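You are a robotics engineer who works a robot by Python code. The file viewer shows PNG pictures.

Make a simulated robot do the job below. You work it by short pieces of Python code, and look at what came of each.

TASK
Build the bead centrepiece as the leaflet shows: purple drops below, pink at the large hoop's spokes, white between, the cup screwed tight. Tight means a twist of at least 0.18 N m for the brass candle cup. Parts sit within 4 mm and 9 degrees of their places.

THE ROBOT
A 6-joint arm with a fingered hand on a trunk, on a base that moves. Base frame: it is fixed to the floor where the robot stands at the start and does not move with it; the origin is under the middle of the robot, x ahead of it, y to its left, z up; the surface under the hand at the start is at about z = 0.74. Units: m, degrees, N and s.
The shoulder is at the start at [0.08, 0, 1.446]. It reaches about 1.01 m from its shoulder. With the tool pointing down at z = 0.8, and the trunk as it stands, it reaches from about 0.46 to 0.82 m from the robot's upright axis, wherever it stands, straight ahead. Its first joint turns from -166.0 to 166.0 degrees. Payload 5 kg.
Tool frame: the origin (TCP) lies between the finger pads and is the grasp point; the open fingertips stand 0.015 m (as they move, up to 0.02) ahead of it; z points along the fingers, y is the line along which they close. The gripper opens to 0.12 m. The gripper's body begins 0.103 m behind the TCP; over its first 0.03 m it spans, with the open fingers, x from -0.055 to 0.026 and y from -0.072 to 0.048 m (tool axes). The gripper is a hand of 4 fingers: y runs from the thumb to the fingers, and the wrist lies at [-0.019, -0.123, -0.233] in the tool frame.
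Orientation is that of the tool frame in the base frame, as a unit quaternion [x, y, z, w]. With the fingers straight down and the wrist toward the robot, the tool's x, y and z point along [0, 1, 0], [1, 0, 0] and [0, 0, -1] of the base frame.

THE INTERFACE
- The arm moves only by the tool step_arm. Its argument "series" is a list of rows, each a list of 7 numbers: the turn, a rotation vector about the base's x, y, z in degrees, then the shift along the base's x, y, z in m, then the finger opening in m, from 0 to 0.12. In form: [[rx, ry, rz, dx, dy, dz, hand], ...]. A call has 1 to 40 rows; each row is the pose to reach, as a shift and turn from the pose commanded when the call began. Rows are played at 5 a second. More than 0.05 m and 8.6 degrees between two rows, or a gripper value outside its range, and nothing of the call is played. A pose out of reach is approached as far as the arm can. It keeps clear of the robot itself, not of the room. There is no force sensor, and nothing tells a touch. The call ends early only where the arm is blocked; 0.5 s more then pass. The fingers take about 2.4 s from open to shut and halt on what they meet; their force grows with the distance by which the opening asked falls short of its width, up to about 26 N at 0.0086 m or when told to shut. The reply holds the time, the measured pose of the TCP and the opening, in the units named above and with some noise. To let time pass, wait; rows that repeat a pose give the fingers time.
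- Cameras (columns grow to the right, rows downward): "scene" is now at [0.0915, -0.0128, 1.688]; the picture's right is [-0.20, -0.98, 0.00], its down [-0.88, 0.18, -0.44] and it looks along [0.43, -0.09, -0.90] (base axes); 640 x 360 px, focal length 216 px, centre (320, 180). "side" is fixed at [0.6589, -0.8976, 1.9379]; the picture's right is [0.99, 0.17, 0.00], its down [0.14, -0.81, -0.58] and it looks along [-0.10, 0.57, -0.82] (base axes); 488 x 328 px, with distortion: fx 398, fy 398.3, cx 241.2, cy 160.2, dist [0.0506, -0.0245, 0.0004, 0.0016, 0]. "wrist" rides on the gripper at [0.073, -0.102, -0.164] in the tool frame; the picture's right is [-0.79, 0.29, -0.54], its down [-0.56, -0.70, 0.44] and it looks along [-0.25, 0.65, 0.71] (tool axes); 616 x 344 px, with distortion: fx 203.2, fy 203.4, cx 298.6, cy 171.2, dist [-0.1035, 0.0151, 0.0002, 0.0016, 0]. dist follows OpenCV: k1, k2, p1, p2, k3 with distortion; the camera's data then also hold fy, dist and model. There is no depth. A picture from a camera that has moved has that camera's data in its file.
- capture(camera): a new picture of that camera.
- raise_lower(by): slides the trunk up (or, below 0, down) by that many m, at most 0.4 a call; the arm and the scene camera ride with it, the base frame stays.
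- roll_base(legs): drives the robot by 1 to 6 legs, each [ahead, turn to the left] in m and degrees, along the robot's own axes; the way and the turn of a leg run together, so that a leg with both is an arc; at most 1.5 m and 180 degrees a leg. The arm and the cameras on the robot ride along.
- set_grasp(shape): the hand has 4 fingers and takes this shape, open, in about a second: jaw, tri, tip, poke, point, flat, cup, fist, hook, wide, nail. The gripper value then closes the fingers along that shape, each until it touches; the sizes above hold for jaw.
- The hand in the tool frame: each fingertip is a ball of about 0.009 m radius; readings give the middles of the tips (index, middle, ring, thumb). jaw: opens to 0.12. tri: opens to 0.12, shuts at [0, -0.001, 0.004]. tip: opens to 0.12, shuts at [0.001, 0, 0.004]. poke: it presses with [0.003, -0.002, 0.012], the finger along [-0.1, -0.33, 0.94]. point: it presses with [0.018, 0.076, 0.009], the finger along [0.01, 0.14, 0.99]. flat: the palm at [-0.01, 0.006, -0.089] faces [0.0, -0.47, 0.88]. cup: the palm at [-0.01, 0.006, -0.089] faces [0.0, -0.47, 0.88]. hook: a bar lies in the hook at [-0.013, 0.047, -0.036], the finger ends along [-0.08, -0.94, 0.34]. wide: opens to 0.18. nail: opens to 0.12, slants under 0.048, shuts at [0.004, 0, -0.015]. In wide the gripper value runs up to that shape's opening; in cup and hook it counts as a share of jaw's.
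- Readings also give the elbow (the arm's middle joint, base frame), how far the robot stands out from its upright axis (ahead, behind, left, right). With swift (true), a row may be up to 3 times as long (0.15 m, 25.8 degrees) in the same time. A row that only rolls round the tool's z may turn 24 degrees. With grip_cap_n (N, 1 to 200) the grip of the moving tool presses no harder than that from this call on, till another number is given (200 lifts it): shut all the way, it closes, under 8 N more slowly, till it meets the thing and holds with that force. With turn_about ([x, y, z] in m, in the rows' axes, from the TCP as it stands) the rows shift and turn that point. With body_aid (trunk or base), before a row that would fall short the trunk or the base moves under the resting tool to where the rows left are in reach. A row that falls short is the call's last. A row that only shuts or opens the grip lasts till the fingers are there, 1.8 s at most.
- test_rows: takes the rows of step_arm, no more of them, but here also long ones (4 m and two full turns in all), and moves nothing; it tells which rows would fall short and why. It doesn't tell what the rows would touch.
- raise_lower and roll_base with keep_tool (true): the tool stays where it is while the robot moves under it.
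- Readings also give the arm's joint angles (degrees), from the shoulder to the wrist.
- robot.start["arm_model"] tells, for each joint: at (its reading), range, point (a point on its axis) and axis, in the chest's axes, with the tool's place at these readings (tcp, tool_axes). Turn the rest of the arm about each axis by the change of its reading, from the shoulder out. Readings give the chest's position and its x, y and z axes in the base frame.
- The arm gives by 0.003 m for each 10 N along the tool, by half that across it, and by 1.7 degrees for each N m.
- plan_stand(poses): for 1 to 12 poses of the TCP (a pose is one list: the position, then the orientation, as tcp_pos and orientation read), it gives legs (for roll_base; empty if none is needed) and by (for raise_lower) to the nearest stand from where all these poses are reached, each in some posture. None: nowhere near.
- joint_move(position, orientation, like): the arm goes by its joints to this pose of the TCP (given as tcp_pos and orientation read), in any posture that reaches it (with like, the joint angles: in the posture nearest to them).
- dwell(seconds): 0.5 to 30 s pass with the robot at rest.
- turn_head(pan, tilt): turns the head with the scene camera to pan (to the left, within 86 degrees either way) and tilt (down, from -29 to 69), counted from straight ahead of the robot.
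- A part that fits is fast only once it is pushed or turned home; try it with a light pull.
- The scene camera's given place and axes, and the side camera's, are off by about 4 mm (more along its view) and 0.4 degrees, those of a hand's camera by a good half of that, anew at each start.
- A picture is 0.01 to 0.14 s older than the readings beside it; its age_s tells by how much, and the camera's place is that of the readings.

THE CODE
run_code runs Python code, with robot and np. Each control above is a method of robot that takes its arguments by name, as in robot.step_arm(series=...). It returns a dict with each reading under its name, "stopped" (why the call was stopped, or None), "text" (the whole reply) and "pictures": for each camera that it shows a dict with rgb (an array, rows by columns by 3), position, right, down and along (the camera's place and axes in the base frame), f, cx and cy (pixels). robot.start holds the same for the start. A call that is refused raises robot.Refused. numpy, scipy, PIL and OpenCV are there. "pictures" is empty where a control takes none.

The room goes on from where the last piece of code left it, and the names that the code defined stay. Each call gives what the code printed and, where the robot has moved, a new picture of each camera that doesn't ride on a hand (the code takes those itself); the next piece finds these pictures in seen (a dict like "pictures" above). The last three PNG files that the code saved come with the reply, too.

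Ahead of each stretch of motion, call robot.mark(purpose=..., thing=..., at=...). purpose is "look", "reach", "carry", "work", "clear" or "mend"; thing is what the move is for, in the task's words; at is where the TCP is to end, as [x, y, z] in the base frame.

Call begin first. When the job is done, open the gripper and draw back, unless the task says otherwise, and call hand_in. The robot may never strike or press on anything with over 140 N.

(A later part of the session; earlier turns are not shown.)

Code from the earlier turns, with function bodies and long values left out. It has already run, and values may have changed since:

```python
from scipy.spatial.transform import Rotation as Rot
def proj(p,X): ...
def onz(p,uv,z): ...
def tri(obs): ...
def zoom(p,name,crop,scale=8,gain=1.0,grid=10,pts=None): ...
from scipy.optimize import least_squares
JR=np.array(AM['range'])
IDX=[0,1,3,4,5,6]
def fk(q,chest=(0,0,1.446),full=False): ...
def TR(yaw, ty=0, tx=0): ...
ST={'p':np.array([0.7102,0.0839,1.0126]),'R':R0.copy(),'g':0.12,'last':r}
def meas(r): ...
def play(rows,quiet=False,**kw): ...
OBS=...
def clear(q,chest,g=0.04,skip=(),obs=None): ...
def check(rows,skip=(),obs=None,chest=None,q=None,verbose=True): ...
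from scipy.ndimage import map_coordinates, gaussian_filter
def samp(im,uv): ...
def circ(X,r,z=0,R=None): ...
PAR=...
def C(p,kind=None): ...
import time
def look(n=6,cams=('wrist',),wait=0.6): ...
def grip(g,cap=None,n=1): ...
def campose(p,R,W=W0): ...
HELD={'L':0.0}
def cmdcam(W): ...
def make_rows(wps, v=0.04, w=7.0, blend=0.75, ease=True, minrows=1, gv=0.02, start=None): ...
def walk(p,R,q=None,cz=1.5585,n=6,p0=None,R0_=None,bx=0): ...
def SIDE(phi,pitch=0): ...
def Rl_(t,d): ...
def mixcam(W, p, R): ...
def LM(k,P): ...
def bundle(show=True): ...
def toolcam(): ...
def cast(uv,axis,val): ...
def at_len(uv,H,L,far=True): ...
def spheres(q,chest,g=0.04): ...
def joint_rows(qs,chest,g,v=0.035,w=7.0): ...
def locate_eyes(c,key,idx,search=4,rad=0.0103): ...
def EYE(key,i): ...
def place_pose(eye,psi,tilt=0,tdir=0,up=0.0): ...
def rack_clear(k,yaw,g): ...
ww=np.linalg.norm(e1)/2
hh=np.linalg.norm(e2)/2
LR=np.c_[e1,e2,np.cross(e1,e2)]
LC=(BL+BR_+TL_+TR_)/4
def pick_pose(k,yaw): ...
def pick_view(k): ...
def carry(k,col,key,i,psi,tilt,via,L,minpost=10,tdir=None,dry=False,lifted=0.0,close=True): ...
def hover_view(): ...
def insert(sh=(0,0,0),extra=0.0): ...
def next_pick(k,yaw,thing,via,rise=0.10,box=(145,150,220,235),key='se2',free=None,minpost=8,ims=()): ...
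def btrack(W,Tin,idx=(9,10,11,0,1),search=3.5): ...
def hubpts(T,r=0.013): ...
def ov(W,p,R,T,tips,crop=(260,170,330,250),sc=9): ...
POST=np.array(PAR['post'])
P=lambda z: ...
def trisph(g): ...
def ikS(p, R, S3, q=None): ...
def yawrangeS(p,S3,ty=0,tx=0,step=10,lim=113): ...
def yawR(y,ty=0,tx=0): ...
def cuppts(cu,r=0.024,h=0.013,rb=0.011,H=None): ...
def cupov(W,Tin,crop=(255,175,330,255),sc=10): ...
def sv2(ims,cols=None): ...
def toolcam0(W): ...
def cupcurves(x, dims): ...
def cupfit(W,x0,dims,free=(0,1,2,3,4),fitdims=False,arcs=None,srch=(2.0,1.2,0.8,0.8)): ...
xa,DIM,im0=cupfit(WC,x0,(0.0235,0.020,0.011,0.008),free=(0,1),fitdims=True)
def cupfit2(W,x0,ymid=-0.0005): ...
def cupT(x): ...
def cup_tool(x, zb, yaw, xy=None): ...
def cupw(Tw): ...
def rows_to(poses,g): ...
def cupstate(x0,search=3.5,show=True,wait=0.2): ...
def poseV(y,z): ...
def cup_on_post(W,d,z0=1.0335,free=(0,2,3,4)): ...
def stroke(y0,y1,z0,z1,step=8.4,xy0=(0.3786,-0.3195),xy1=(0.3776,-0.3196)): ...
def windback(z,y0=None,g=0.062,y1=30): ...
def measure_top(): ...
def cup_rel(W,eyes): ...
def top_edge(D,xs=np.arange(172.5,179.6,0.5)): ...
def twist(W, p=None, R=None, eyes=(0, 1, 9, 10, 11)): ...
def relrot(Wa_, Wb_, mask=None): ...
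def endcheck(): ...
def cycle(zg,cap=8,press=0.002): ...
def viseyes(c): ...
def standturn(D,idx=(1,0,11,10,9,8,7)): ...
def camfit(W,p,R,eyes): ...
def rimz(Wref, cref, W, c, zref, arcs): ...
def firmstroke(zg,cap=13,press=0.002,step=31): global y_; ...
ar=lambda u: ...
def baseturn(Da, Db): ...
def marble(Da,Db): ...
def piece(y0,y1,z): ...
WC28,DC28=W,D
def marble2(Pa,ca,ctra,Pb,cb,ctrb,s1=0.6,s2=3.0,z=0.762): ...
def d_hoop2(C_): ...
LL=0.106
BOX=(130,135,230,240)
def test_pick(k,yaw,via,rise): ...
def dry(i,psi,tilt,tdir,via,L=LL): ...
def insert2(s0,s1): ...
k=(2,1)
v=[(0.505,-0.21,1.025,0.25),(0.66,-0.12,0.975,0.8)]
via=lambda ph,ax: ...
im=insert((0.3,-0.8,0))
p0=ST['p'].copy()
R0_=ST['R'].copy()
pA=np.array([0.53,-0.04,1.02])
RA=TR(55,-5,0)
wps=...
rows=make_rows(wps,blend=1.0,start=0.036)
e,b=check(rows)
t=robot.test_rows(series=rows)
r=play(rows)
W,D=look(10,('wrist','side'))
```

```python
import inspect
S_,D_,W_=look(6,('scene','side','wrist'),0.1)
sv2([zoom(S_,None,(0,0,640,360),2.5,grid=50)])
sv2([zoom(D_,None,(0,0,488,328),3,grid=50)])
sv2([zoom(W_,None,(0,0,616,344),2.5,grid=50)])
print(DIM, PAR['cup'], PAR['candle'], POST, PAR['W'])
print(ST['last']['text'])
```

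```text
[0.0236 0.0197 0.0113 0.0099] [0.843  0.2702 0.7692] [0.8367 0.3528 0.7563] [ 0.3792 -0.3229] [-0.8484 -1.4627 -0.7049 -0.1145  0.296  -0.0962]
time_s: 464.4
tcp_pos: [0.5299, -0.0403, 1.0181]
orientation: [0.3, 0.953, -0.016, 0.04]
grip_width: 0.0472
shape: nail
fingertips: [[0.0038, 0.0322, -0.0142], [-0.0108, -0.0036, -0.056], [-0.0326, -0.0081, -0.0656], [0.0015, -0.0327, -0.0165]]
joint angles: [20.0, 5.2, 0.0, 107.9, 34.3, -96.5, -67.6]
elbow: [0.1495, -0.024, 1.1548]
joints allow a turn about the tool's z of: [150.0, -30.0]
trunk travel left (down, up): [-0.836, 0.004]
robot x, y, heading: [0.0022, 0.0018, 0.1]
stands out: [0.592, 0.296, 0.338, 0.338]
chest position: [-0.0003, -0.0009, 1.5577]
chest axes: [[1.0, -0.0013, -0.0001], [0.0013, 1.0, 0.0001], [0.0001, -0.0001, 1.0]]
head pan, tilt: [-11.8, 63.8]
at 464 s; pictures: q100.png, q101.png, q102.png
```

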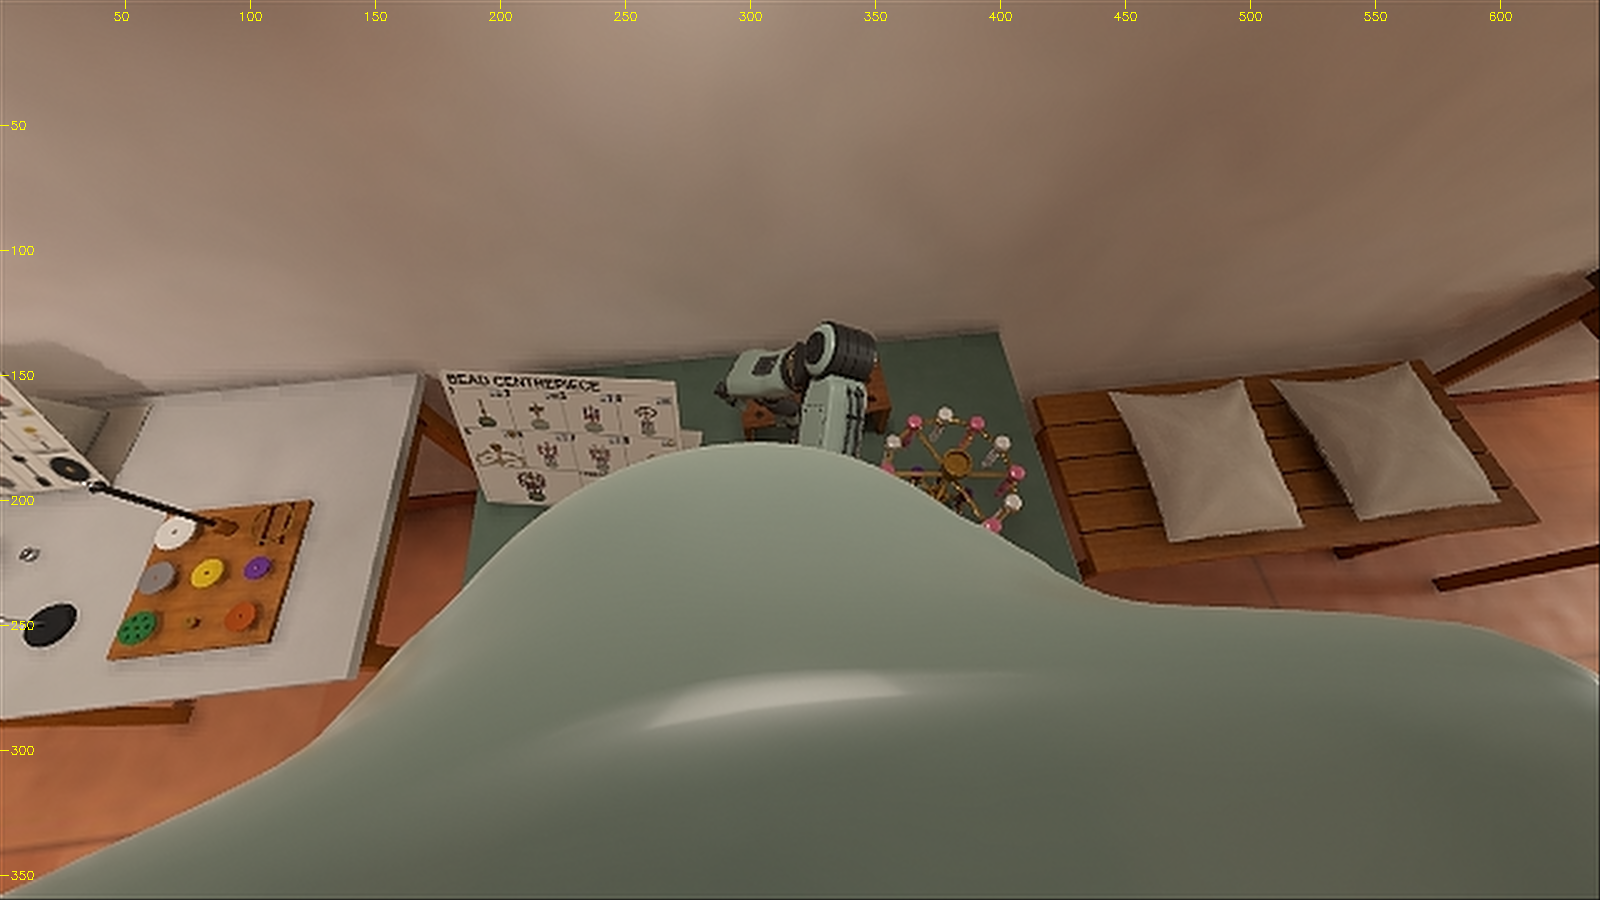

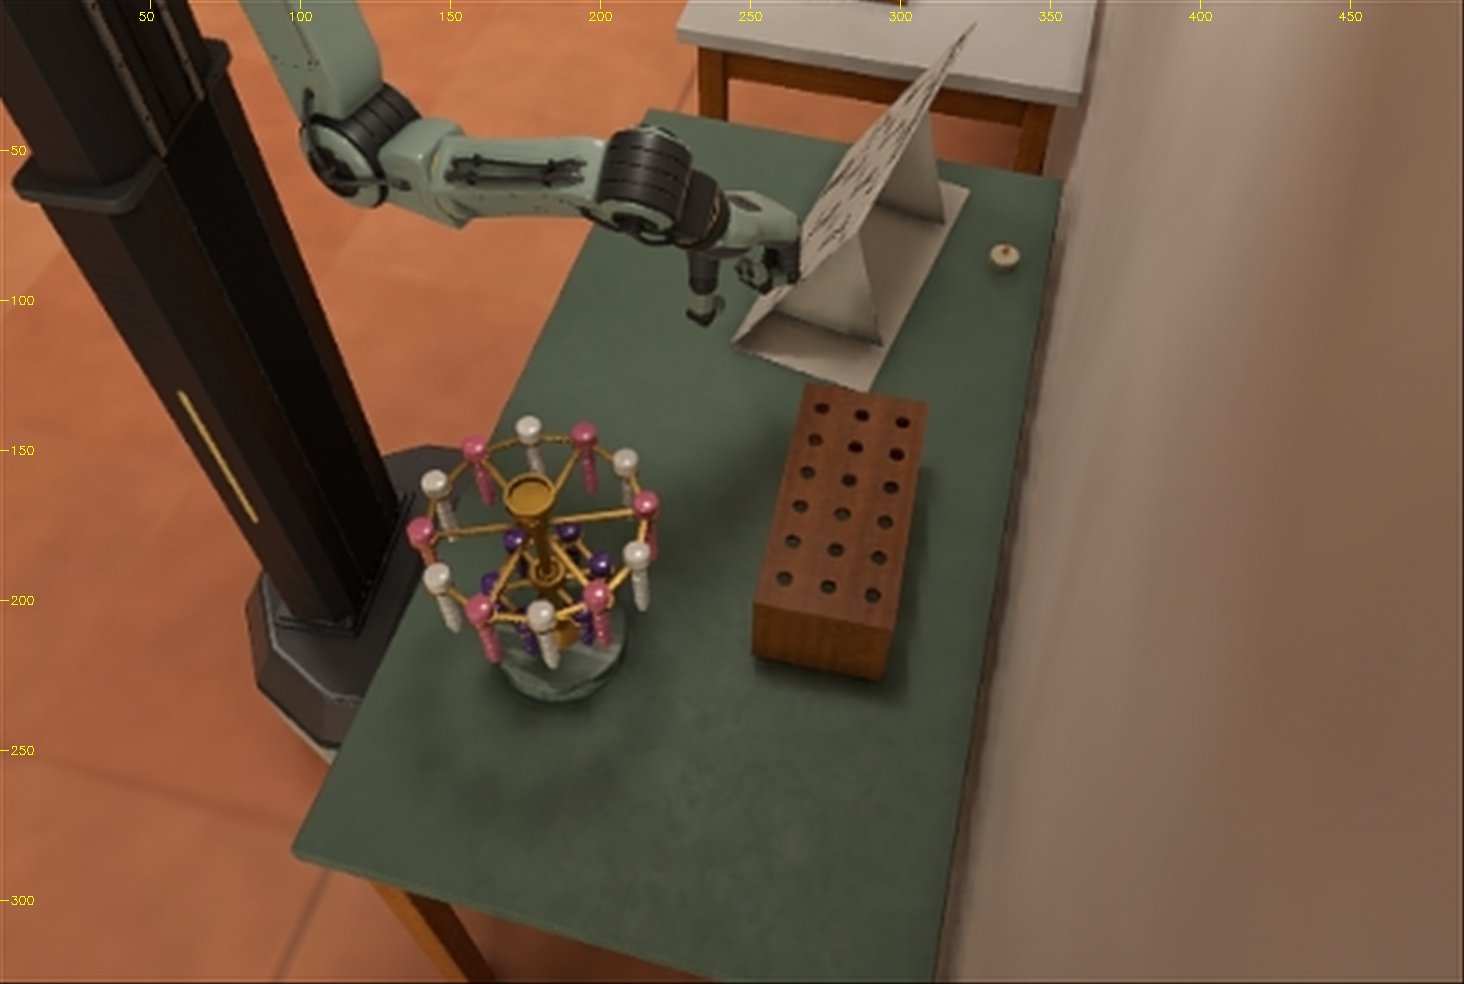

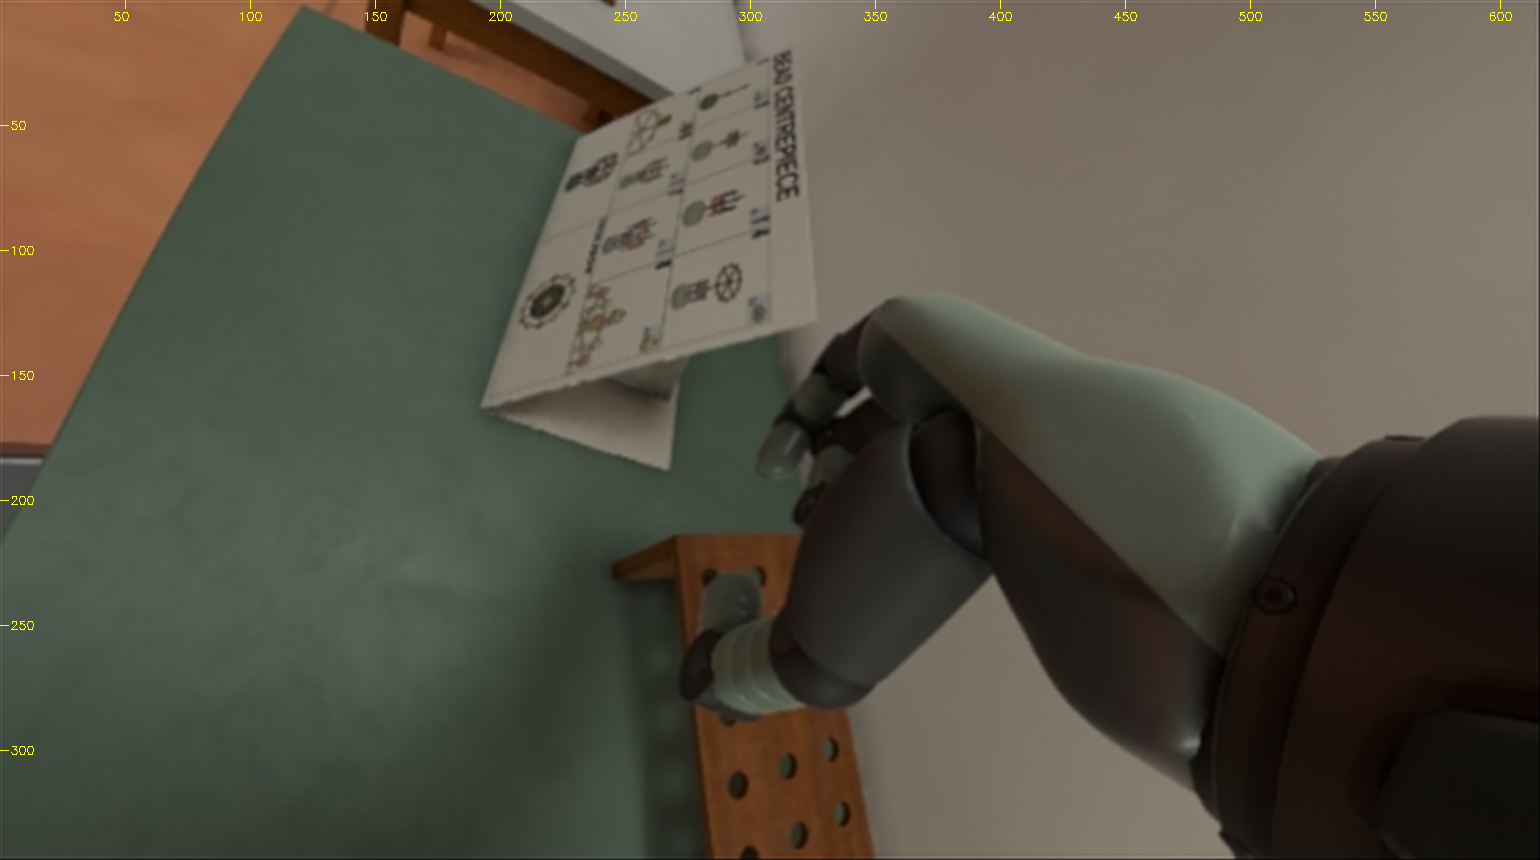

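```python
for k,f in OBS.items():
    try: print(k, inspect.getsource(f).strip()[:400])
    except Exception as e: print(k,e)
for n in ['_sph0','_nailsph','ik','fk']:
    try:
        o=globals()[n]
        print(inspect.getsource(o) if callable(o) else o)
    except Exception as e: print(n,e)
OB={k:OBS[k] for k in ('post','rack','wall','leaflet','heads','hoop2')}
CA=np.array([0.8367,0.3528,0.7515])
GCc=np.array([0.003,0,-0.0157])
res=[]
for cz in (1.47,1.485,1.497,1.51):
  for yaw in (70,76,82,88,94,100):
    for ty in (-10,-6,-3,0):
        R=TR(yaw,ty,-2.5);p=CA-R@GCc
        q,e,ch=ikS(p,R,(0.31,0,cz))
        if e<1:
            c=clear(q,ch,0.047,obs=OB);res.append((min(c['leaflet'][0],c['wall'][0]+10),cz,yaw,ty,c['leaflet'],c['wall'],np.round(q[IDX])))
res.sort(key=lambda a:-a[0])
for r_ in res[:40]: print(r_)
```

```text
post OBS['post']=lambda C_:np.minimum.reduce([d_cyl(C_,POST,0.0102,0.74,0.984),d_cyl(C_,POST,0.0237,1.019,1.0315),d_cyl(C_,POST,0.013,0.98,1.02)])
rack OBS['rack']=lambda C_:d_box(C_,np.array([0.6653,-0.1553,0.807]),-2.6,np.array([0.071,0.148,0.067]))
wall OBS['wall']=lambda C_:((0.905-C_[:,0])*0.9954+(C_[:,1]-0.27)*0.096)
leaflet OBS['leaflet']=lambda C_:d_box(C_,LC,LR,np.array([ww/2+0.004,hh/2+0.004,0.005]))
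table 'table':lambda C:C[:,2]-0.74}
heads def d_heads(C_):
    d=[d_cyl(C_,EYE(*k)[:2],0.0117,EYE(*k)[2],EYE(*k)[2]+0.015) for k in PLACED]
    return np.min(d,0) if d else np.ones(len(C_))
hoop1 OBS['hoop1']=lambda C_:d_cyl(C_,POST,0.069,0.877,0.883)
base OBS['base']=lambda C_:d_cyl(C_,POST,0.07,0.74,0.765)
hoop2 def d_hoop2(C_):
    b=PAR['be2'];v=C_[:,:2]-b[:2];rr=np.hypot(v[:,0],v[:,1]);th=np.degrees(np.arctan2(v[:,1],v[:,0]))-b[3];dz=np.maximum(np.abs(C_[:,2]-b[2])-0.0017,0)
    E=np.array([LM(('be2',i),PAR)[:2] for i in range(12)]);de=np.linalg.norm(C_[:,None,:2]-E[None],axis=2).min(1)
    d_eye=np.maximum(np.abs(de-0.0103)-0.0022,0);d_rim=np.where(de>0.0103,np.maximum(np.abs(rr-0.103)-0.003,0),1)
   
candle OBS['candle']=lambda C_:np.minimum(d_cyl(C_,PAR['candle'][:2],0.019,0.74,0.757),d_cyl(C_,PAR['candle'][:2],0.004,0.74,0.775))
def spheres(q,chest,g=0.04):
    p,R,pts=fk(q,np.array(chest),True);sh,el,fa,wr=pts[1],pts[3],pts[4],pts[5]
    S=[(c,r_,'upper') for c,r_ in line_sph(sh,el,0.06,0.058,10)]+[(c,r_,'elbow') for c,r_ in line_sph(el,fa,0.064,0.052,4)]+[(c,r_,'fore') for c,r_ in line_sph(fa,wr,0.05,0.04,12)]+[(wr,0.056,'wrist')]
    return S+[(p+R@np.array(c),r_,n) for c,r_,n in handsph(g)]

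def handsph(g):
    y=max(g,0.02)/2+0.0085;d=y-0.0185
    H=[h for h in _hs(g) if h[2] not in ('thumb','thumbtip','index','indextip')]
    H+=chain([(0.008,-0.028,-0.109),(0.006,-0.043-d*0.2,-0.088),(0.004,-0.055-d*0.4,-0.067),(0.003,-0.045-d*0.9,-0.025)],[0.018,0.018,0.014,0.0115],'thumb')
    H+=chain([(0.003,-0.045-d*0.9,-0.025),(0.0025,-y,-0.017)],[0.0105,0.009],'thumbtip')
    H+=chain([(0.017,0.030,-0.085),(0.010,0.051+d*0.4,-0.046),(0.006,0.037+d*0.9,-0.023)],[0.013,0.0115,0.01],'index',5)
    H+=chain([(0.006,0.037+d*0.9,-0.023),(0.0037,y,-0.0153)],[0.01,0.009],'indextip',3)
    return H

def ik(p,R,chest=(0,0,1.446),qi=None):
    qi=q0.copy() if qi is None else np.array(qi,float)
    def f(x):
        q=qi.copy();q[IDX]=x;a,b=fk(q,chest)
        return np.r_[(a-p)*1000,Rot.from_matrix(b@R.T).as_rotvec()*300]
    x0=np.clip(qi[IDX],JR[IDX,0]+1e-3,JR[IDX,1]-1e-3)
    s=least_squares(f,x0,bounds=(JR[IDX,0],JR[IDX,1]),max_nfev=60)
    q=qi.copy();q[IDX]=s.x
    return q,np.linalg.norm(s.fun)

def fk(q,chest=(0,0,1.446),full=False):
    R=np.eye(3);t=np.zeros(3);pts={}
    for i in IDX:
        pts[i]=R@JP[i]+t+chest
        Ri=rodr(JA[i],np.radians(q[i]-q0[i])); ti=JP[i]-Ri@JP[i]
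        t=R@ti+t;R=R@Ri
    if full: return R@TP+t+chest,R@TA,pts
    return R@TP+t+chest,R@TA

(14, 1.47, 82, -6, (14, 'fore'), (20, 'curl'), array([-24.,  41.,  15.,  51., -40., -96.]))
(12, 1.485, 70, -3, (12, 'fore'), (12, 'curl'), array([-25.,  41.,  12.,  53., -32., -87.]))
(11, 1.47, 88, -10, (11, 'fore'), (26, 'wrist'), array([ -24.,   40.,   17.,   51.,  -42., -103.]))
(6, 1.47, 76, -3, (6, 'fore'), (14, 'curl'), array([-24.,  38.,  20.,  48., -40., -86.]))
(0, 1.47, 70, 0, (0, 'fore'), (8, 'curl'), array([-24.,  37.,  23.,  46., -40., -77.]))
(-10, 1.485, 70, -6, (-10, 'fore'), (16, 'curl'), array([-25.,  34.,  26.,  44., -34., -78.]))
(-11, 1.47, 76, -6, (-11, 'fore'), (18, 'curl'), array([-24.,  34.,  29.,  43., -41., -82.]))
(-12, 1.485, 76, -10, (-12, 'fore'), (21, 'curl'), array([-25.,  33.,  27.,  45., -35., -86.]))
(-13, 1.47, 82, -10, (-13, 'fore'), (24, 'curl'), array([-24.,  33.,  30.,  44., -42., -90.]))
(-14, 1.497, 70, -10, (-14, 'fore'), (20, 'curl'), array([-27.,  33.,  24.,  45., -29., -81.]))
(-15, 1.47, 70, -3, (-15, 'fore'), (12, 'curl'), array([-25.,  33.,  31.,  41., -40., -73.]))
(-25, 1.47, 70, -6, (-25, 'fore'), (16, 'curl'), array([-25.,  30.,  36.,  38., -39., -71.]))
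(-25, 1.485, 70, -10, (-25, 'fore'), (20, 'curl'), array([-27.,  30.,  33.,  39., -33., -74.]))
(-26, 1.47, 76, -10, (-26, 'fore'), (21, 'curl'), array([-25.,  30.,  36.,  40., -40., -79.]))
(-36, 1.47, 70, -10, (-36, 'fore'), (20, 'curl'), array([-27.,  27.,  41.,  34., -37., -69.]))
at 464 s; pictures: none, as the robot has not moved
```

```python
t0=time.time()
res=[]
for sx in (0.31,0.32):
 for cz in (1.44,1.46,1.48,1.50):
  for yaw in (65,75,85,95,105):
    for ty in (-15,-10,-5,0):
      for tx in (-2.5,4):
        R=TR(yaw,ty,tx);p=CA-R@GCc
        q,e,ch=ikS(p,R,(sx,0,cz),q=np.array([-24,41,0,15,51,-40,-96.]))
        if e<1:
            c=clear(q,ch,0.047,obs=OB);res.append((min(c['leaflet'][0],c['wall'][0]+10),sx,cz,yaw,ty,tx,c['leaflet'],c['wall'],np.round(q[IDX])))
res.sort(key=lambda a:-a[0])
for r_ in res[:30]: print(r_)
print(JR, time.time()-t0, LC, LR, ww, hh)
```

```text
(23, 0.31, 1.46, 85, -5, 4, (23, 'fore'), (16, 'wrist'), array([-25.,  43.,  16.,  39., -44., -86.]))
(22, 0.31, 1.46, 85, -5, -2.5, (22, 'fore'), (15, 'wrist'), array([-23.,  43.,  12.,  51., -43., -99.]))
(21, 0.31, 1.48, 75, -5, 4, (21, 'fore'), (15, 'curl'), array([-26.,  43.,  12.,  39., -35., -79.]))
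(20, 0.31, 1.48, 85, -10, 4, (20, 'fore'), (25, 'curl'), array([-26.,  43.,  12.,  42., -36., -92.]))
(19, 0.31, 1.46, 95, -10, 4, (19, 'fore'), (17, 'wrist'), array([-25.,  42.,  18.,  40., -46., -98.]))
(18, 0.31, 1.46, 75, 0, 4, (25, 'fore'), (8, 'curl'), array([-25.,  44.,  14.,  39., -42., -76.]))
(18, 0.31, 1.46, 105, -15, 4, (18, 'fore'), (17, 'wrist'), array([ -25.,   41.,   18.,   43.,  -48., -111.]))
(16, 0.31, 1.48, 95, -15, 4, (16, 'fore'), (33, 'curl'), array([ -26.,   41.,   14.,   44.,  -38., -105.]))
(15, 0.31, 1.48, 65, 0, 4, (21, 'fore'), (5, 'curl'), array([-26.,  43.,  12.,  38., -34., -67.]))
(15, 0.32, 1.46, 105, -15, -2.5, (27, 'fore'), (5, 'wrist'), array([ -23.,   43.,   12.,   53.,  -49., -122.]))
(9, 0.32, 1.48, 95, -15, -2.5, (9, 'fore'), (28, 'wrist'), array([ -24.,   37.,   19.,   53.,  -42., -113.]))
(8, 0.31, 1.44, 95, -5, 4, (32, 'fore'), (-2, 'wrist'), array([-25.,  47.,  12.,  40., -49., -96.]))
(8, 0.31, 1.44, 105, -10, 4, (28, 'fore'), (-2, 'wrist'), array([ -24.,   45.,   15.,   41.,  -52., -107.]))
(8, 0.32, 1.46, 95, -10, -2.5, (8, 'fore'), (10, 'wrist'), array([ -23.,   38.,   23.,   48.,  -49., -104.]))
(8, 0.32, 1.5, 65, -5, 4, (8, 'fore'), (11, 'curl'), array([-28.,  37.,  19.,  32., -30., -63.]))
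(7, 0.31, 1.44, 85, 0, -2.5, (26, 'fore'), (-3, 'wrist'), array([-22.,  45.,  12.,  49., -48., -94.]))
(7, 0.31, 1.44, 85, 0, 4, (32, 'fore'), (-3, 'wrist'), array([-24.,  47.,  12.,  40., -48., -85.]))
(6, 0.31, 1.48, 75, -5, -2.5, (6, 'fore'), (16, 'curl'), array([-24.,  38.,  18.,  49., -36., -88.]))
(6, 0.32, 1.44, 85, 0, 4, (9, 'fore'), (-4, 'wrist'), array([-25.,  39.,  27.,  36., -54., -79.]))
(6, 0.32, 1.44, 105, -10, 4, (6, 'fore'), (-2, 'wrist'), array([ -25.,   39.,   28.,   38.,  -57., -101.]))
(6, 0.32, 1.46, 75, 0, 4, (6, 'fore'), (8, 'curl'), array([-25.,  37.,  28.,  34., -47., -69.]))
(6, 0.32, 1.46, 85, -5, 4, (6, 'fore'), (16, 'wrist'), array([-26.,  37.,  28.,  35., -48., -81.]))
(5, 0.32, 1.48, 65, 0, 4, (5, 'fore'), (5, 'curl'), array([-27.,  36.,  26.,  32., -39., -60.]))
(5, 0.32, 1.48, 75, -5, 4, (5, 'fore'), (14, 'curl'), array([-27.,  36.,  26.,  34., -40., -72.]))
(5, 0.32, 1.5, 75, -10, 4, (5, 'fore'), (20, 'curl'), array([-28.,  36.,  21.,  35., -32., -76.]))
(4, 0.31, 1.46, 75, 0, -2.5, (4, 'fore'), (10, 'curl'), array([-23.,  38.,  22.,  46., -44., -82.]))
(4, 0.32, 1.46, 95, -10, 4, (4, 'fore'), (17, 'wrist'), array([-26.,  36.,  29.,  37., -50., -93.]))
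(3, 0.32, 1.46, 105, -15, 4, (3, 'fore'), (17, 'wrist'), array([ -25.,   36.,   29.,   40.,  -51., -106.]))
(3, 0.32, 1.48, 85, -10, 4, (3, 'fore'), (25, 'curl'), array([-27.,  35.,  27.,  36., -42., -84.]))
(3, 0.32, 1.5, 85, -15, -2.5, (3, 'fore'), (28, 'curl'), array([ -25.,   37.,   17.,   56.,  -33., -108.]))
[[-164.  164.]
 [ -66.  124.]
 [   0.    0.]
 [   2.  147.]
 [-164.  164.]
 [-115.  115.]
 [-172.  172.]] 8.360989332199097 [0.6171 0.3213 0.8739] [[ 0.256   0.4914  0.8325]
 [ 0.9667 -0.1313 -0.2197]
 [ 0.0014  0.861  -0.5086]] 0.41837853189194874 0.2995412687865866
at 464 s; pictures: none, as the robot has not moved
```

```python
res=[]
qg0=np.array([-24,41,0,15,51,-40,-96.])
for sx in (0.31,0.315):
 for cz in (1.455,1.465,1.475,1.485,1.495):
  for yaw in (76,80,84,88,92):
    for ty in (-10,-8,-6,-4):
        tx=-1
        R=TR(yaw,ty,tx);p=CA-R@GCc
        q,e,ch=ikS(p,R,(sx,0,cz),q=qg0)
        if e<1:
            c=clear(q,ch,0.047,obs=OB);res.append((min(c['leaflet'][0],c['wall'][0]+10),sx,cz,yaw,ty,tx,c['leaflet'],c['wall'],np.round(q[IDX])))
res.sort(key=lambda a:-a[0])
for r_ in res[:25]: print(r_)
# elbow reach: shoulder-wrist distance against the elbow angle
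for a in (2,5,8,10,12,15,20):
    q=qg0.copy();q[3]=a;_,_,pts=fk(q,np.array([0.23,0,1.47]),True);print(a,np.linalg.norm(pts[5]-pts[1]).round(4),end='; ')
```

```text
(24, 0.315, 1.465, 84, -4, -1, (25, 'fore'), (14, 'wrist'), array([-24.,  43.,  12.,  49., -42., -95.]))
(22, 0.31, 1.465, 92, -10, -1, (22, 'fore'), (19, 'wrist'), array([ -24.,   43.,   12.,   50.,  -43., -106.]))
(19, 0.31, 1.475, 84, -8, -1, (19, 'fore'), (24, 'curl'), array([-24.,  42.,  12.,  50., -38., -99.]))
(18, 0.31, 1.465, 88, -8, -1, (18, 'fore'), (20, 'wrist'), array([ -24.,   42.,   15.,   49.,  -43., -100.]))
(18, 0.31, 1.475, 80, -6, -1, (18, 'fore'), (19, 'curl'), array([-24.,  42.,  12.,  50., -37., -94.]))
(16, 0.31, 1.455, 92, -8, -1, (16, 'fore'), (11, 'wrist'), array([ -23.,   42.,   17.,   47.,  -47., -101.]))
(15, 0.315, 1.455, 88, -4, -1, (28, 'fore'), (5, 'wrist'), array([-23.,  44.,  12.,  48., -46., -98.]))
(15, 0.315, 1.485, 84, -10, -1, (15, 'fore'), (25, 'curl'), array([ -25.,   40.,   14.,   51.,  -36., -100.]))
(14, 0.315, 1.455, 92, -6, -1, (28, 'fore'), (4, 'wrist'), array([ -23.,   44.,   12.,   48.,  -47., -102.]))
(13, 0.31, 1.465, 84, -6, -1, (13, 'fore'), (21, 'curl'), array([-24.,  40.,  18.,  46., -43., -93.]))
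(12, 0.31, 1.455, 88, -6, -1, (12, 'fore'), (12, 'wrist'), array([-23.,  40.,  20.,  46., -47., -95.]))
(11, 0.31, 1.475, 76, -4, -1, (11, 'fore'), (15, 'curl'), array([-24.,  40.,  17.,  47., -38., -86.]))
(10, 0.315, 1.475, 88, -10, -1, (10, 'fore'), (27, 'curl'), array([-24.,  38.,  20.,  48., -42., -99.]))
(10, 0.315, 1.485, 80, -8, -1, (10, 'fore'), (22, 'curl'), array([-25.,  38.,  17.,  48., -36., -93.]))
(9, 0.31, 1.455, 84, -4, -1, (9, 'fore'), (14, 'wrist'), array([-23.,  40.,  22.,  44., -47., -89.]))
(9, 0.31, 1.465, 80, -4, -1, (9, 'fore'), (16, 'curl'), array([-24.,  39.,  20.,  45., -43., -87.]))
(9, 0.315, 1.465, 92, -10, -1, (9, 'fore'), (18, 'wrist'), array([ -24.,   38.,   22.,   46.,  -46., -101.]))
(8, 0.31, 1.495, 76, -10, -1, (8, 'fore'), (22, 'curl'), array([-26.,  40.,  12.,  52., -29., -95.]))
(7, 0.315, 1.475, 84, -8, -1, (7, 'fore'), (23, 'curl'), array([-24.,  38.,  21.,  46., -41., -93.]))
(7, 0.315, 1.485, 76, -6, -1, (7, 'fore'), (17, 'curl'), array([-25.,  37.,  19.,  46., -36., -86.]))
(6, 0.315, 1.455, 92, -8, -1, (6, 'fore'), (11, 'wrist'), array([-24.,  38.,  24.,  45., -49., -97.]))
(6, 0.315, 1.465, 88, -8, -1, (6, 'fore'), (20, 'wrist'), array([-24.,  38.,  23.,  45., -46., -95.]))
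(5, 0.315, 1.475, 80, -6, -1, (5, 'fore'), (19, 'curl'), array([-25.,  37.,  23.,  45., -41., -87.]))
(4, 0.315, 1.455, 88, -6, -1, (4, 'fore'), (12, 'wrist'), array([-24.,  38.,  25.,  44., -49., -92.]))
(4, 0.315, 1.465, 84, -6, -1, (4, 'fore'), (21, 'curl'), array([-24.,  37.,  24.,  44., -45., -89.]))
2 0.7483; 5 0.7497; 8 0.7506; 10 0.751; 12 0.7511; 15 0.7508; 20 0.7492;
at 464 s; pictures: none, as the robot has not moved
```

```python
handsph=trisph
GCt=np.array([0.0,0.0,0.0035]);CA=np.array([0.8367,0.3528,0.752])
res=[]
for sx in (0.31,0.32):
 for cz in (1.47,1.48,1.49,1.50,1.51):
  for yaw in (76,80,84,88,92,96):
    for ty in (-10,-8,-6,-4,-2):
        tx=-1
        R=TR(yaw,ty,tx);p=CA-R@GCt
        q,e,ch=ikS(p,R,(sx,0,cz),q=np.array([-24,41,0,22,51,-40,-96.]))
        if e<1 and q[3]>17:
            c=clear(q,ch,0.05,obs=OB);res.append((min(c['leaflet'][0],c['wall'][0]+10),sx,cz,yaw,ty,tx,c['leaflet'],c['wall'],np.round(q[IDX])))
res.sort(key=lambda a:-a[0])
for r_ in res[:25]: print(r_)
print(WC28.keys(), ST['last']['fingertips'])
```

```text
(30, 0.32, 1.5, 80, -4, -1, (30, 'fore'), (21, 'curl'), array([-25.,  39.,  18.,  47., -40., -90.]))
(28, 0.32, 1.49, 84, -4, -1, (29, 'fore'), (18, 'wrist'), array([-24.,  38.,  21.,  46., -45., -91.]))
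(27, 0.31, 1.48, 88, -6, -1, (28, 'fore'), (17, 'wrist'), array([-24.,  40.,  19.,  46., -46., -96.]))
(27, 0.31, 1.48, 92, -8, -1, (30, 'fore'), (17, 'wrist'), array([ -24.,   41.,   18.,   47.,  -47., -101.]))
(27, 0.31, 1.49, 80, -4, -1, (27, 'fore'), (21, 'curl'), array([-24.,  40.,  18.,  46., -41., -89.]))
(27, 0.32, 1.49, 80, -2, -1, (27, 'fore'), (17, 'curl'), array([-24.,  38.,  21.,  45., -44., -86.]))
(27, 0.32, 1.49, 88, -6, -1, (30, 'fore'), (17, 'wrist'), array([-24.,  39.,  20.,  47., -45., -96.]))
(27, 0.32, 1.49, 92, -8, -1, (32, 'fore'), (17, 'wrist'), array([ -24.,   39.,   18.,   48.,  -46., -101.]))
(26, 0.31, 1.48, 84, -4, -1, (26, 'fore'), (18, 'wrist'), array([-24.,  40.,  20.,  45., -46., -90.]))
(26, 0.32, 1.5, 76, -2, -1, (28, 'fore'), (16, 'curl'), array([-25.,  38.,  19.,  46., -40., -84.]))
(25, 0.31, 1.48, 80, -2, -1, (25, 'fore'), (17, 'curl'), array([-24.,  39.,  21.,  45., -45., -85.]))
(25, 0.31, 1.49, 76, -2, -1, (25, 'fore'), (16, 'curl'), array([-24.,  39.,  19.,  46., -41., -83.]))
(20, 0.31, 1.47, 84, -2, -1, (25, 'fore'), (10, 'wrist'), array([-23.,  40.,  22.,  44., -49., -88.]))
(20, 0.32, 1.48, 84, -2, -1, (27, 'fore'), (10, 'wrist'), array([-24.,  38.,  23.,  45., -48., -88.]))
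(19, 0.31, 1.47, 88, -4, -1, (27, 'fore'), (9, 'wrist'), array([-23.,  40.,  21.,  45., -49., -93.]))
(19, 0.32, 1.48, 88, -4, -1, (29, 'fore'), (9, 'wrist'), array([-24.,  39.,  22.,  45., -49., -93.]))
(18, 0.31, 1.47, 92, -6, -1, (28, 'fore'), (8, 'wrist'), array([-23.,  41.,  20.,  45., -50., -98.]))
(18, 0.31, 1.47, 96, -8, -1, (30, 'fore'), (8, 'wrist'), array([ -23.,   41.,   19.,   46.,  -50., -103.]))
(18, 0.32, 1.48, 92, -6, -1, (30, 'fore'), (8, 'wrist'), array([-24.,  39.,  21.,  46., -49., -98.]))
(18, 0.32, 1.48, 96, -8, -1, (32, 'fore'), (8, 'wrist'), array([ -24.,   40.,   20.,   46.,  -50., -103.]))
(18, 0.32, 1.51, 84, -10, -1, (18, 'fore'), (31, 'curl'), array([-25.,  35.,  22.,  47., -38., -95.]))
(17, 0.32, 1.48, 96, -10, -1, (17, 'fore'), (16, 'wrist'), array([ -24.,   36.,   28.,   45.,  -51., -101.]))
(17, 0.32, 1.49, 92, -10, -1, (17, 'fore'), (25, 'wrist'), array([-24.,  35.,  27.,  45., -47., -98.]))
(17, 0.32, 1.5, 88, -10, -1, (17, 'fore'), (33, 'curl'), array([-25.,  35.,  25.,  46., -43., -96.]))
(17, 0.32, 1.51, 80, -8, -1, (17, 'fore'), (27, 'curl'), array([-26.,  35.,  23.,  46., -38., -89.]))
dict_keys(['position', 'right', 'down', 'along', 'f', 'cx', 'cy', 'fy', 'dist', 'model', 'age_s', 'rgb', 'f32']) [[0.0038, 0.0322, -0.0142], [-0.0108, -0.0036, -0.056], [-0.0326, -0.0081, -0.0656], [0.0015, -0.0327, -0.0165]]
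at 464 s; pictures: none, as the robot has not moved
```

```python
OB={k:OBS[k] for k in ('post','rack','wall','leaflet','heads','hoop2')}
RG=TR(84,-5,-1.5);DZ=0.07
pG=CA-RG@GCt;print(pG)
qn=np.array(ST['last']['joint angles'])
# the roll with the hand open wide
for dx in (0,0.06,0.12,0.18,0.23):
    print(dx,clear(qn,np.array([0.003+dx,0,1.557]),0.12,obs=OB))
sav=dict(ST);ST['p']=ST['p']+[0.228,0,0];ST['g']=0.12
chF=np.array([0.231,0,1.557])
for wps in ([((0.815,0.10,0.96),TR(76,-5,-1.5),0.07),((0.835,0.28,0.865),RG,0.06),(pG+[0,0,DZ],RG,0.06)],
            [((0.815,0.10,0.94),TR(78,-5,-1.5),0.07),((0.832,0.28,0.85),RG,0.06),(pG+[0,0,DZ],RG,0.06)],
            [((0.81,0.08,0.95),TR(78,-5,-1.5),0.07),((0.830,0.27,0.84),RG,0.06),(pG+[0,0,DZ],RG,0.06)],
            [((0.82,0.10,0.92),TR(78,-5,-1.5),0.07),((0.832,0.28,0.835),RG,0.06),(pG+[0,0,DZ],RG,0.06)]):
    rows=make_rows(wps,v=0.035,blend=1.5);check(rows,obs=OB,chest=chF)
ST.update(sav)
for dz in (0,0.02,0.04,0.07):
    q,e,ch=ikS(pG+[0,0,dz],RG,(0.311,0,1.557-DZ+dz),q=np.array([-24,41,0,22,51,-40,-96.]));print(dz,round(e,2),q[IDX].round(),clear(q,ch,0.06,obs=OB))
# placing from the forward stand
for cz in (1.557,):
    print(yawrangeS((0.3795,-0.3229,1.04),(0.311,0,cz),-5,-1.5))
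```

```text
[0.8364 0.3527 0.7555]
0 {'post': (210, 'thumb'), 'rack': (134, 'indextip'), 'wall': (281, 'curl'), 'leaflet': (85, 'index'), 'heads': (127, 'thumb'), 'hoop2': (131, 'thumb')}
0.06 {'post': (217, 'fore'), 'rack': (133, 'indextip'), 'wall': (221, 'curl'), 'leaflet': (59, 'index'), 'heads': (153, 'thumb'), 'hoop2': (156, 'thumb')}
0.12 {'post': (216, 'elbow'), 'rack': (133, 'indextip'), 'wall': (161, 'curl'), 'leaflet': (70, 'indextip'), 'heads': (165, 'elbow'), 'hoop2': (176, 'elbow')}
0.18 {'post': (223, 'elbow'), 'rack': (134, 'thumbtip'), 'wall': (102, 'curl'), 'leaflet': (112, 'indextip'), 'heads': (167, 'elbow'), 'hoop2': (178, 'elbow')}
0.23 {'post': (232, 'elbow'), 'rack': (134, 'thumbtip'), 'wall': (52, 'curl'), 'leaflet': (155, 'index'), 'heads': (172, 'elbow'), 'hoop2': (182, 'elbow')}
rows 15 ik 0.0 {'post': (233, 'elbow', 0), 'rack': (101, 'thumbtip', 3), 'wall': (17, 'wrist', 11), 'leaflet': (31, 'cam', 14), 'heads': (173, 'elbow', 0), 'hoop2': (182, 'elbow', 0)} qmin [-24.   5.  17.  35. -96. -94.] qmax [ 19.  41. 107.  48. -43. -68.]
rows 15 ik 0.0 {'post': (233, 'elbow', 0), 'rack': (90, 'thumbtip', 3), 'wall': (19, 'curl', 6), 'leaflet': (31, 'cam', 14), 'heads': (172, 'elbow', 0), 'hoop2': (182, 'elbow', 0)} qmin [-24.   5.  17.  35. -96. -94.] qmax [ 19.  41. 107.  48. -43. -69.]
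rows 15 ik 0.0 {'post': (233, 'elbow', 0), 'rack': (91, 'thumbtip', 3), 'wall': (21, 'wrist', 11), 'leaflet': (31, 'cam', 14), 'heads': (172, 'elbow', 0), 'hoop2': (182, 'elbow', 0)} qmin [-24.   5.  17.  35. -96. -94.] qmax [ 19.  41. 107.  48. -43. -69.]
rows 15 ik 0.0 {'post': (233, 'elbow', 0), 'rack': (79, 'thumbtip', 4), 'wall': (15, 'curl', 6), 'leaflet': (31, 'cam', 14), 'heads': (172, 'elbow', 0), 'hoop2': (182, 'elbow', 0)} qmin [-24.   5.  17.  35. -96. -94.] qmax [ 19.  41. 107.  48. -43. -69.]
0 0.0 [-24.  41.  17.  48. -43. -94.] {'post': (416, 'upper'), 'rack': (216, 'wrist'), 'wall': (22, 'wrist'), 'leaflet': (30, 'fore'), 'heads': (359, 'elbow'), 'hoop2': (365, 'elbow')}
0.02 0.0 [-24.  41.  17.  48. -43. -94.] {'post': (428, 'upper'), 'rack': (225, 'wrist'), 'wall': (22, 'wrist'), 'leaflet': (46, 'fore'), 'heads': (369, 'elbow'), 'hoop2': (376, 'elbow')}
0.04 0.0 [-24.  41.  17.  48. -43. -94.] {'post': (439, 'upper'), 'rack': (235, 'wrist'), 'wall': (22, 'wrist'), 'leaflet': (44, 'cam'), 'heads': (379, 'elbow'), 'hoop2': (387, 'elbow')}
0.07 0.0 [-24.  41.  17.  48. -43. -94.] {'post': (456, 'upper'), 'rack': (252, 'wrist'), 'wall': (22, 'wrist'), 'leaflet': (31, 'cam'), 'heads': (396, 'elbow'), 'hoop2': (405, 'elbow')}
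((-140, -10), [55.0, -23.0, 125.0, -42.0, -112.0, -76.0], [101.0, -7.0, 137.0, 41.0, -76.0, 65.0])
at 464 s; pictures: none, as the robot has not moved
```

```python
robot.mark(purpose='reach',thing='candle',at=[0.836,0.353,0.756])
r=robot.set_grasp(shape='tri');ST['last']=r;ST['g']=0.12;print(r['stopped'],r['fingertips'],r['grip_width'])
r=robot.roll_base(legs=[[0.23,0]]);ST['last']=r;print(r['text'])
pm,Rm=meas(r);print(pm-ST['p'],Rot.from_matrix(Rm@ST['R'].T).as_rotvec(degrees=True))
WK0,DK0=look(6,('wrist','side'))
sv2([zoom(WK0,None,(0,0,616,344),2.5,grid=50)])
```

```text
None [[0.0101, 0.0672, 0.0041], [-0.011, 0.0649, 0.0052], [-0.0326, -0.0081, -0.0656], [0.001, -0.069, 0.0024]] 0.1166
time_s: 467.0
tcp_pos: [0.7588, -0.0395, 1.018]
orientation: [0.3, 0.953, -0.015, 0.037]
grip_width: 0.1193
shape: tri
fingertips: [[0.0102, 0.064, 0.0069], [-0.0116, 0.0694, 0.0043], [-0.0326, -0.0081, -0.0656], [0.0005, -0.0699, 0.0022]]
joint angles: [20.1, 5.3, 0.0, 107.7, 34.4, -96.5, -67.6]
elbow: [0.3792, -0.0266, 1.1531]
trunk travel left (down, up): [-0.836, 0.004]
robot x, y, heading: [0.227, -0.0025, -0.2]
stands out: [0.6, 0.296, 0.338, 0.338]
chest position: [0.2327, -0.0006, 1.5573]
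chest axes: [[1.0, -0.0014, -0.0025], [0.0014, 1.0, 0.0], [0.0025, 0.0, 1.0]]
head pan, tilt: [-11.8, 63.8]
[ 0.2288  0.0005 -0.002 ] [-0.049   0.5687  0.0365]
at 467 s; pictures: scene, side, q103.png
```

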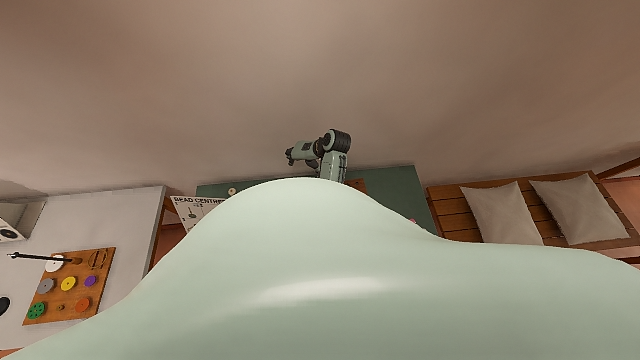

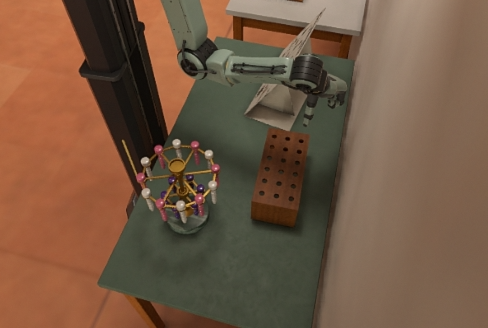

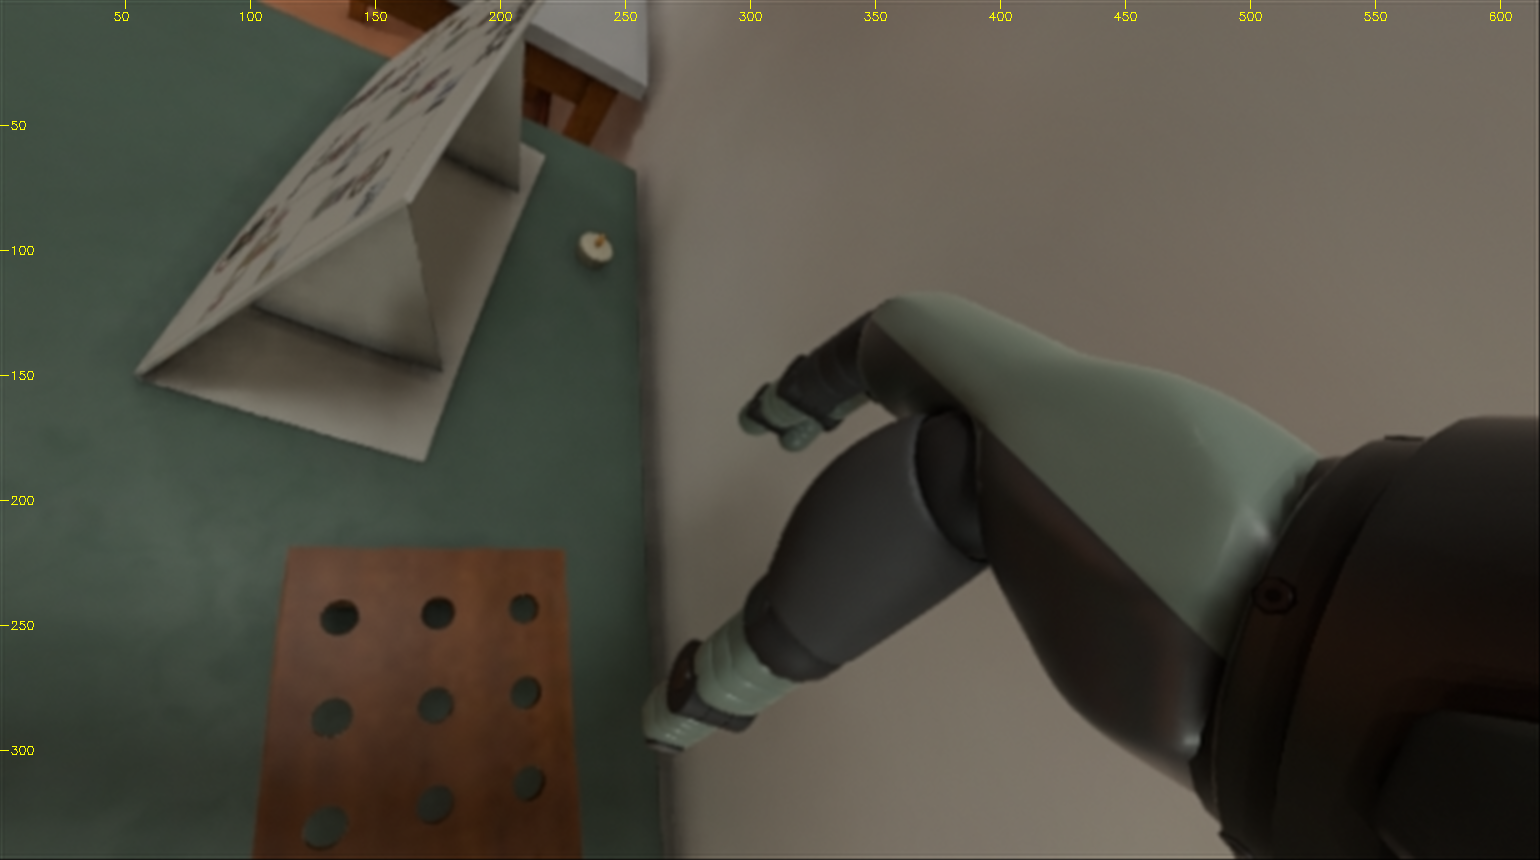

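```python
print(PAR['rack'])
ST['p']=ST['p']+[0.2288,0,0]
cK=cmdcam(WK0)
print(np.array(WK0['position'])-campose(ST['p'],ST['R'],WK0)['position'])
print(proj(cK,PAR['candle']),proj(cK,PAR['corner']),PAR['corner'],PAR['corner2'])
```

```text
[ 0.625  -0.0392  0.8719 -2.6109  0.0461]
[ 0.0018  0.0023 -0.0011]
[[236.8686  99.3702]] [[ 251.6068 1534.3761]] [ 0.8015 -0.6511  0.7384] [0.9169 0.5371 0.7391]
at 467 s; pictures: none, as the robot has not moved
```

```python
def holecen(W,c,X,r=0.0085):
    # centre of a hole from its outline: edge search along the normals
    f=np.log(gaussian_filter(W['f32'],(0.6,0.6,0))+12);a=np.radians(np.arange(0,360,12));off=np.zeros(2);k=1.0
    for s in (3,1.5,1):
        u=proj(c,np.array(X)+np.c_[r*np.cos(a),r*np.sin(a),0*a]);m=u.mean(0);u=m+(u-m)*k+off
        n=u-(m+off);n/=np.linalg.norm(n,axis=1)[:,None];ds=np.linspace(-s,s,25)
        G=np.array([samp(f[...,0],u+n*(d+.5))-samp(f[...,0],u+n*(d-.5)) for d in ds]).T
        d=ds[G.argmax(1)];A=np.c_[n,np.linalg.norm(u-m-off,axis=1)/k];so=np.linalg.lstsq(A,d,rcond=None)[0];off+=so[:2];k+=so[2]
    return proj(c,X)[0]+off,k
Hs=[LM(('h',i,j),PAR) for i in range(3) for j in range(3)]
U=[holecen(WK0,cK,X) for X in Hs]
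for X,(u,k) in zip(Hs,U): print(X.round(4),(u-proj(cK,X)[0]).round(2),round(k,2))
def camd(W,v): return C(campose(ST['p']+v[:3]*1e-3,Rot.from_rotvec(v[3:],degrees=True).as_matrix()@ST['R'],W))
so=least_squares(lambda v:np.r_[np.concatenate([(proj(camd(WK0,v),X)[0]-u)/0.3 for X,(u,k) in zip(Hs,U)]),v/np.array([3,3,1,.15,.15,.3])],np.zeros(6));print(so.x.round(2),np.sqrt(np.mean(so.fun**2))*.3)
cK2=camd(WK0,so.x)
def candpts(X,h=0.015,r=0.019): return np.vstack([circ(X,r),circ(X,r,-h),[np.array(X)+[0,0,0.018]]])
cD=C(DK0)
sv2([zoom(WK0,None,(222,84,254,116),18,1.6,10,proj(cK2,candpts(PAR['candle']))),zoom(D_,None,(318,70,350,102),18,1.3,10,proj(C(D_),candpts(PAR['candle'])))])
```

```text
[ 0.625  -0.0392  0.8719] [2.19 1.15] 0.89
[ 0.6229 -0.0852  0.8719] [ 2.52 -0.91] 0.92
[ 0.6208 -0.1312  0.8719] [ 2.9 -3.1] 0.93
[ 0.671  -0.0413  0.8719] [0.33 1.01] 0.9
[ 0.669  -0.0873  0.8719] [ 0.51 -0.24] 0.94
[ 0.6669 -0.1333  0.8719] [ 0.49 -2.09] 0.95
[ 0.7171 -0.0434  0.8719] [-0.79  0.85] 0.9
[ 0.715  -0.0894  0.8719] [-0.78 -0.27] 0.93
[ 0.7129 -0.1354  0.8719] [-1.04 -1.54] 0.94
[-1.2   0.36  7.95 -0.17  0.26 -0.  ] 0.6143579451062131
at 467 s; pictures: q104.png
```

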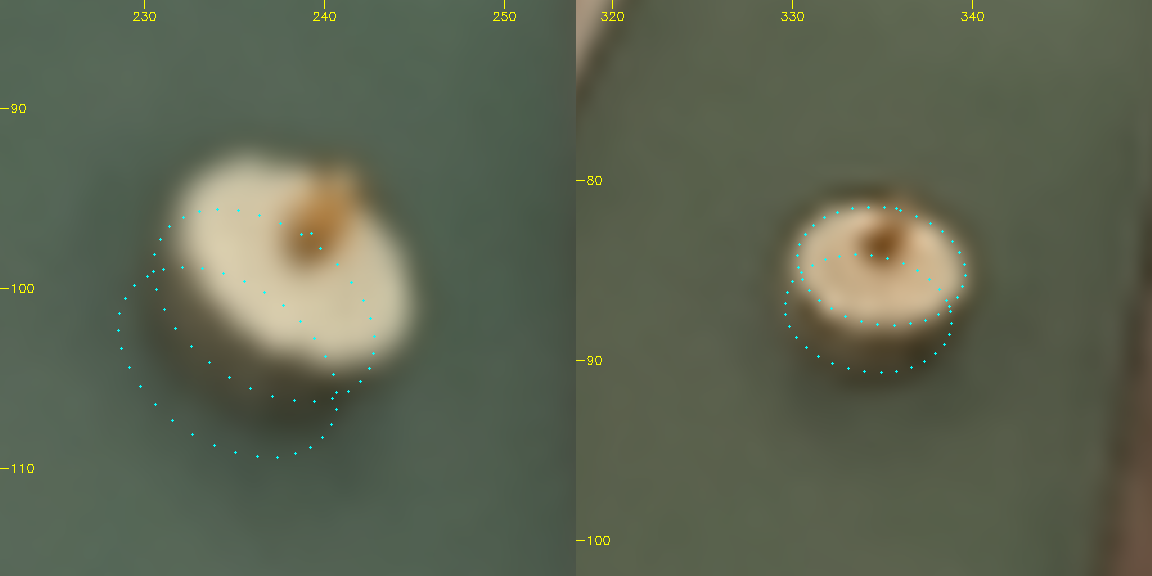

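```python
so=least_squares(lambda v:np.r_[np.concatenate([(proj(camd(WK0,v[:6]),X+[0,0,v[6]*1e-3])[0]-u)/0.3 for X,(u,k) in zip(Hs,U)]),v[:6]/np.array([3,3,1,.15,.15,.3])],np.zeros(7));print(so.x.round(2),np.sqrt(np.mean(so.fun**2))*.3)
cK2=camd(WK0,so.x[:6])
print(onz(cK2,[238.2,98.6],0.7563),onz(cK,[238.2,98.6],0.7563),onz(C(WK0),[238.2,98.6],0.7563),onz(C(D_),[334.9,84.7],0.7563))
print(tri([(cK2,np.array([238.2,98.6])),(C(D_),np.array([334.9,84.7]))]))
# the leaflet's near top corner and its model
for s1 in (-1,1):
    X=LC+LR@np.array([s1*ww/2,hh/2,0]);print(X.round(4),proj(cK2,X).round(1),proj(C(D_),X).round(1))
```

```text
[ -2.22   0.15   0.     0.     0.03   0.01 -12.3 ] 0.1087370074424228
[[0.8387 0.3575 0.7563]] [[0.8412 0.3574 0.7563]] [[0.8378 0.3547 0.7563]] [[0.8366 0.3531 0.7563]]
(array([0.8365, 0.3522, 0.7593]), [array([-0.18,  0.53]), array([ 0.1 , -0.39])])
[0.6371 0.0994 1.0026] [[166.8  82.1]] [[285.7  77.1]]
[0.7442 0.5038 1.0032] [[242.7 -31.8]] [[325.2   7.2]]
at 467 s; pictures: none, as the robot has not moved
```

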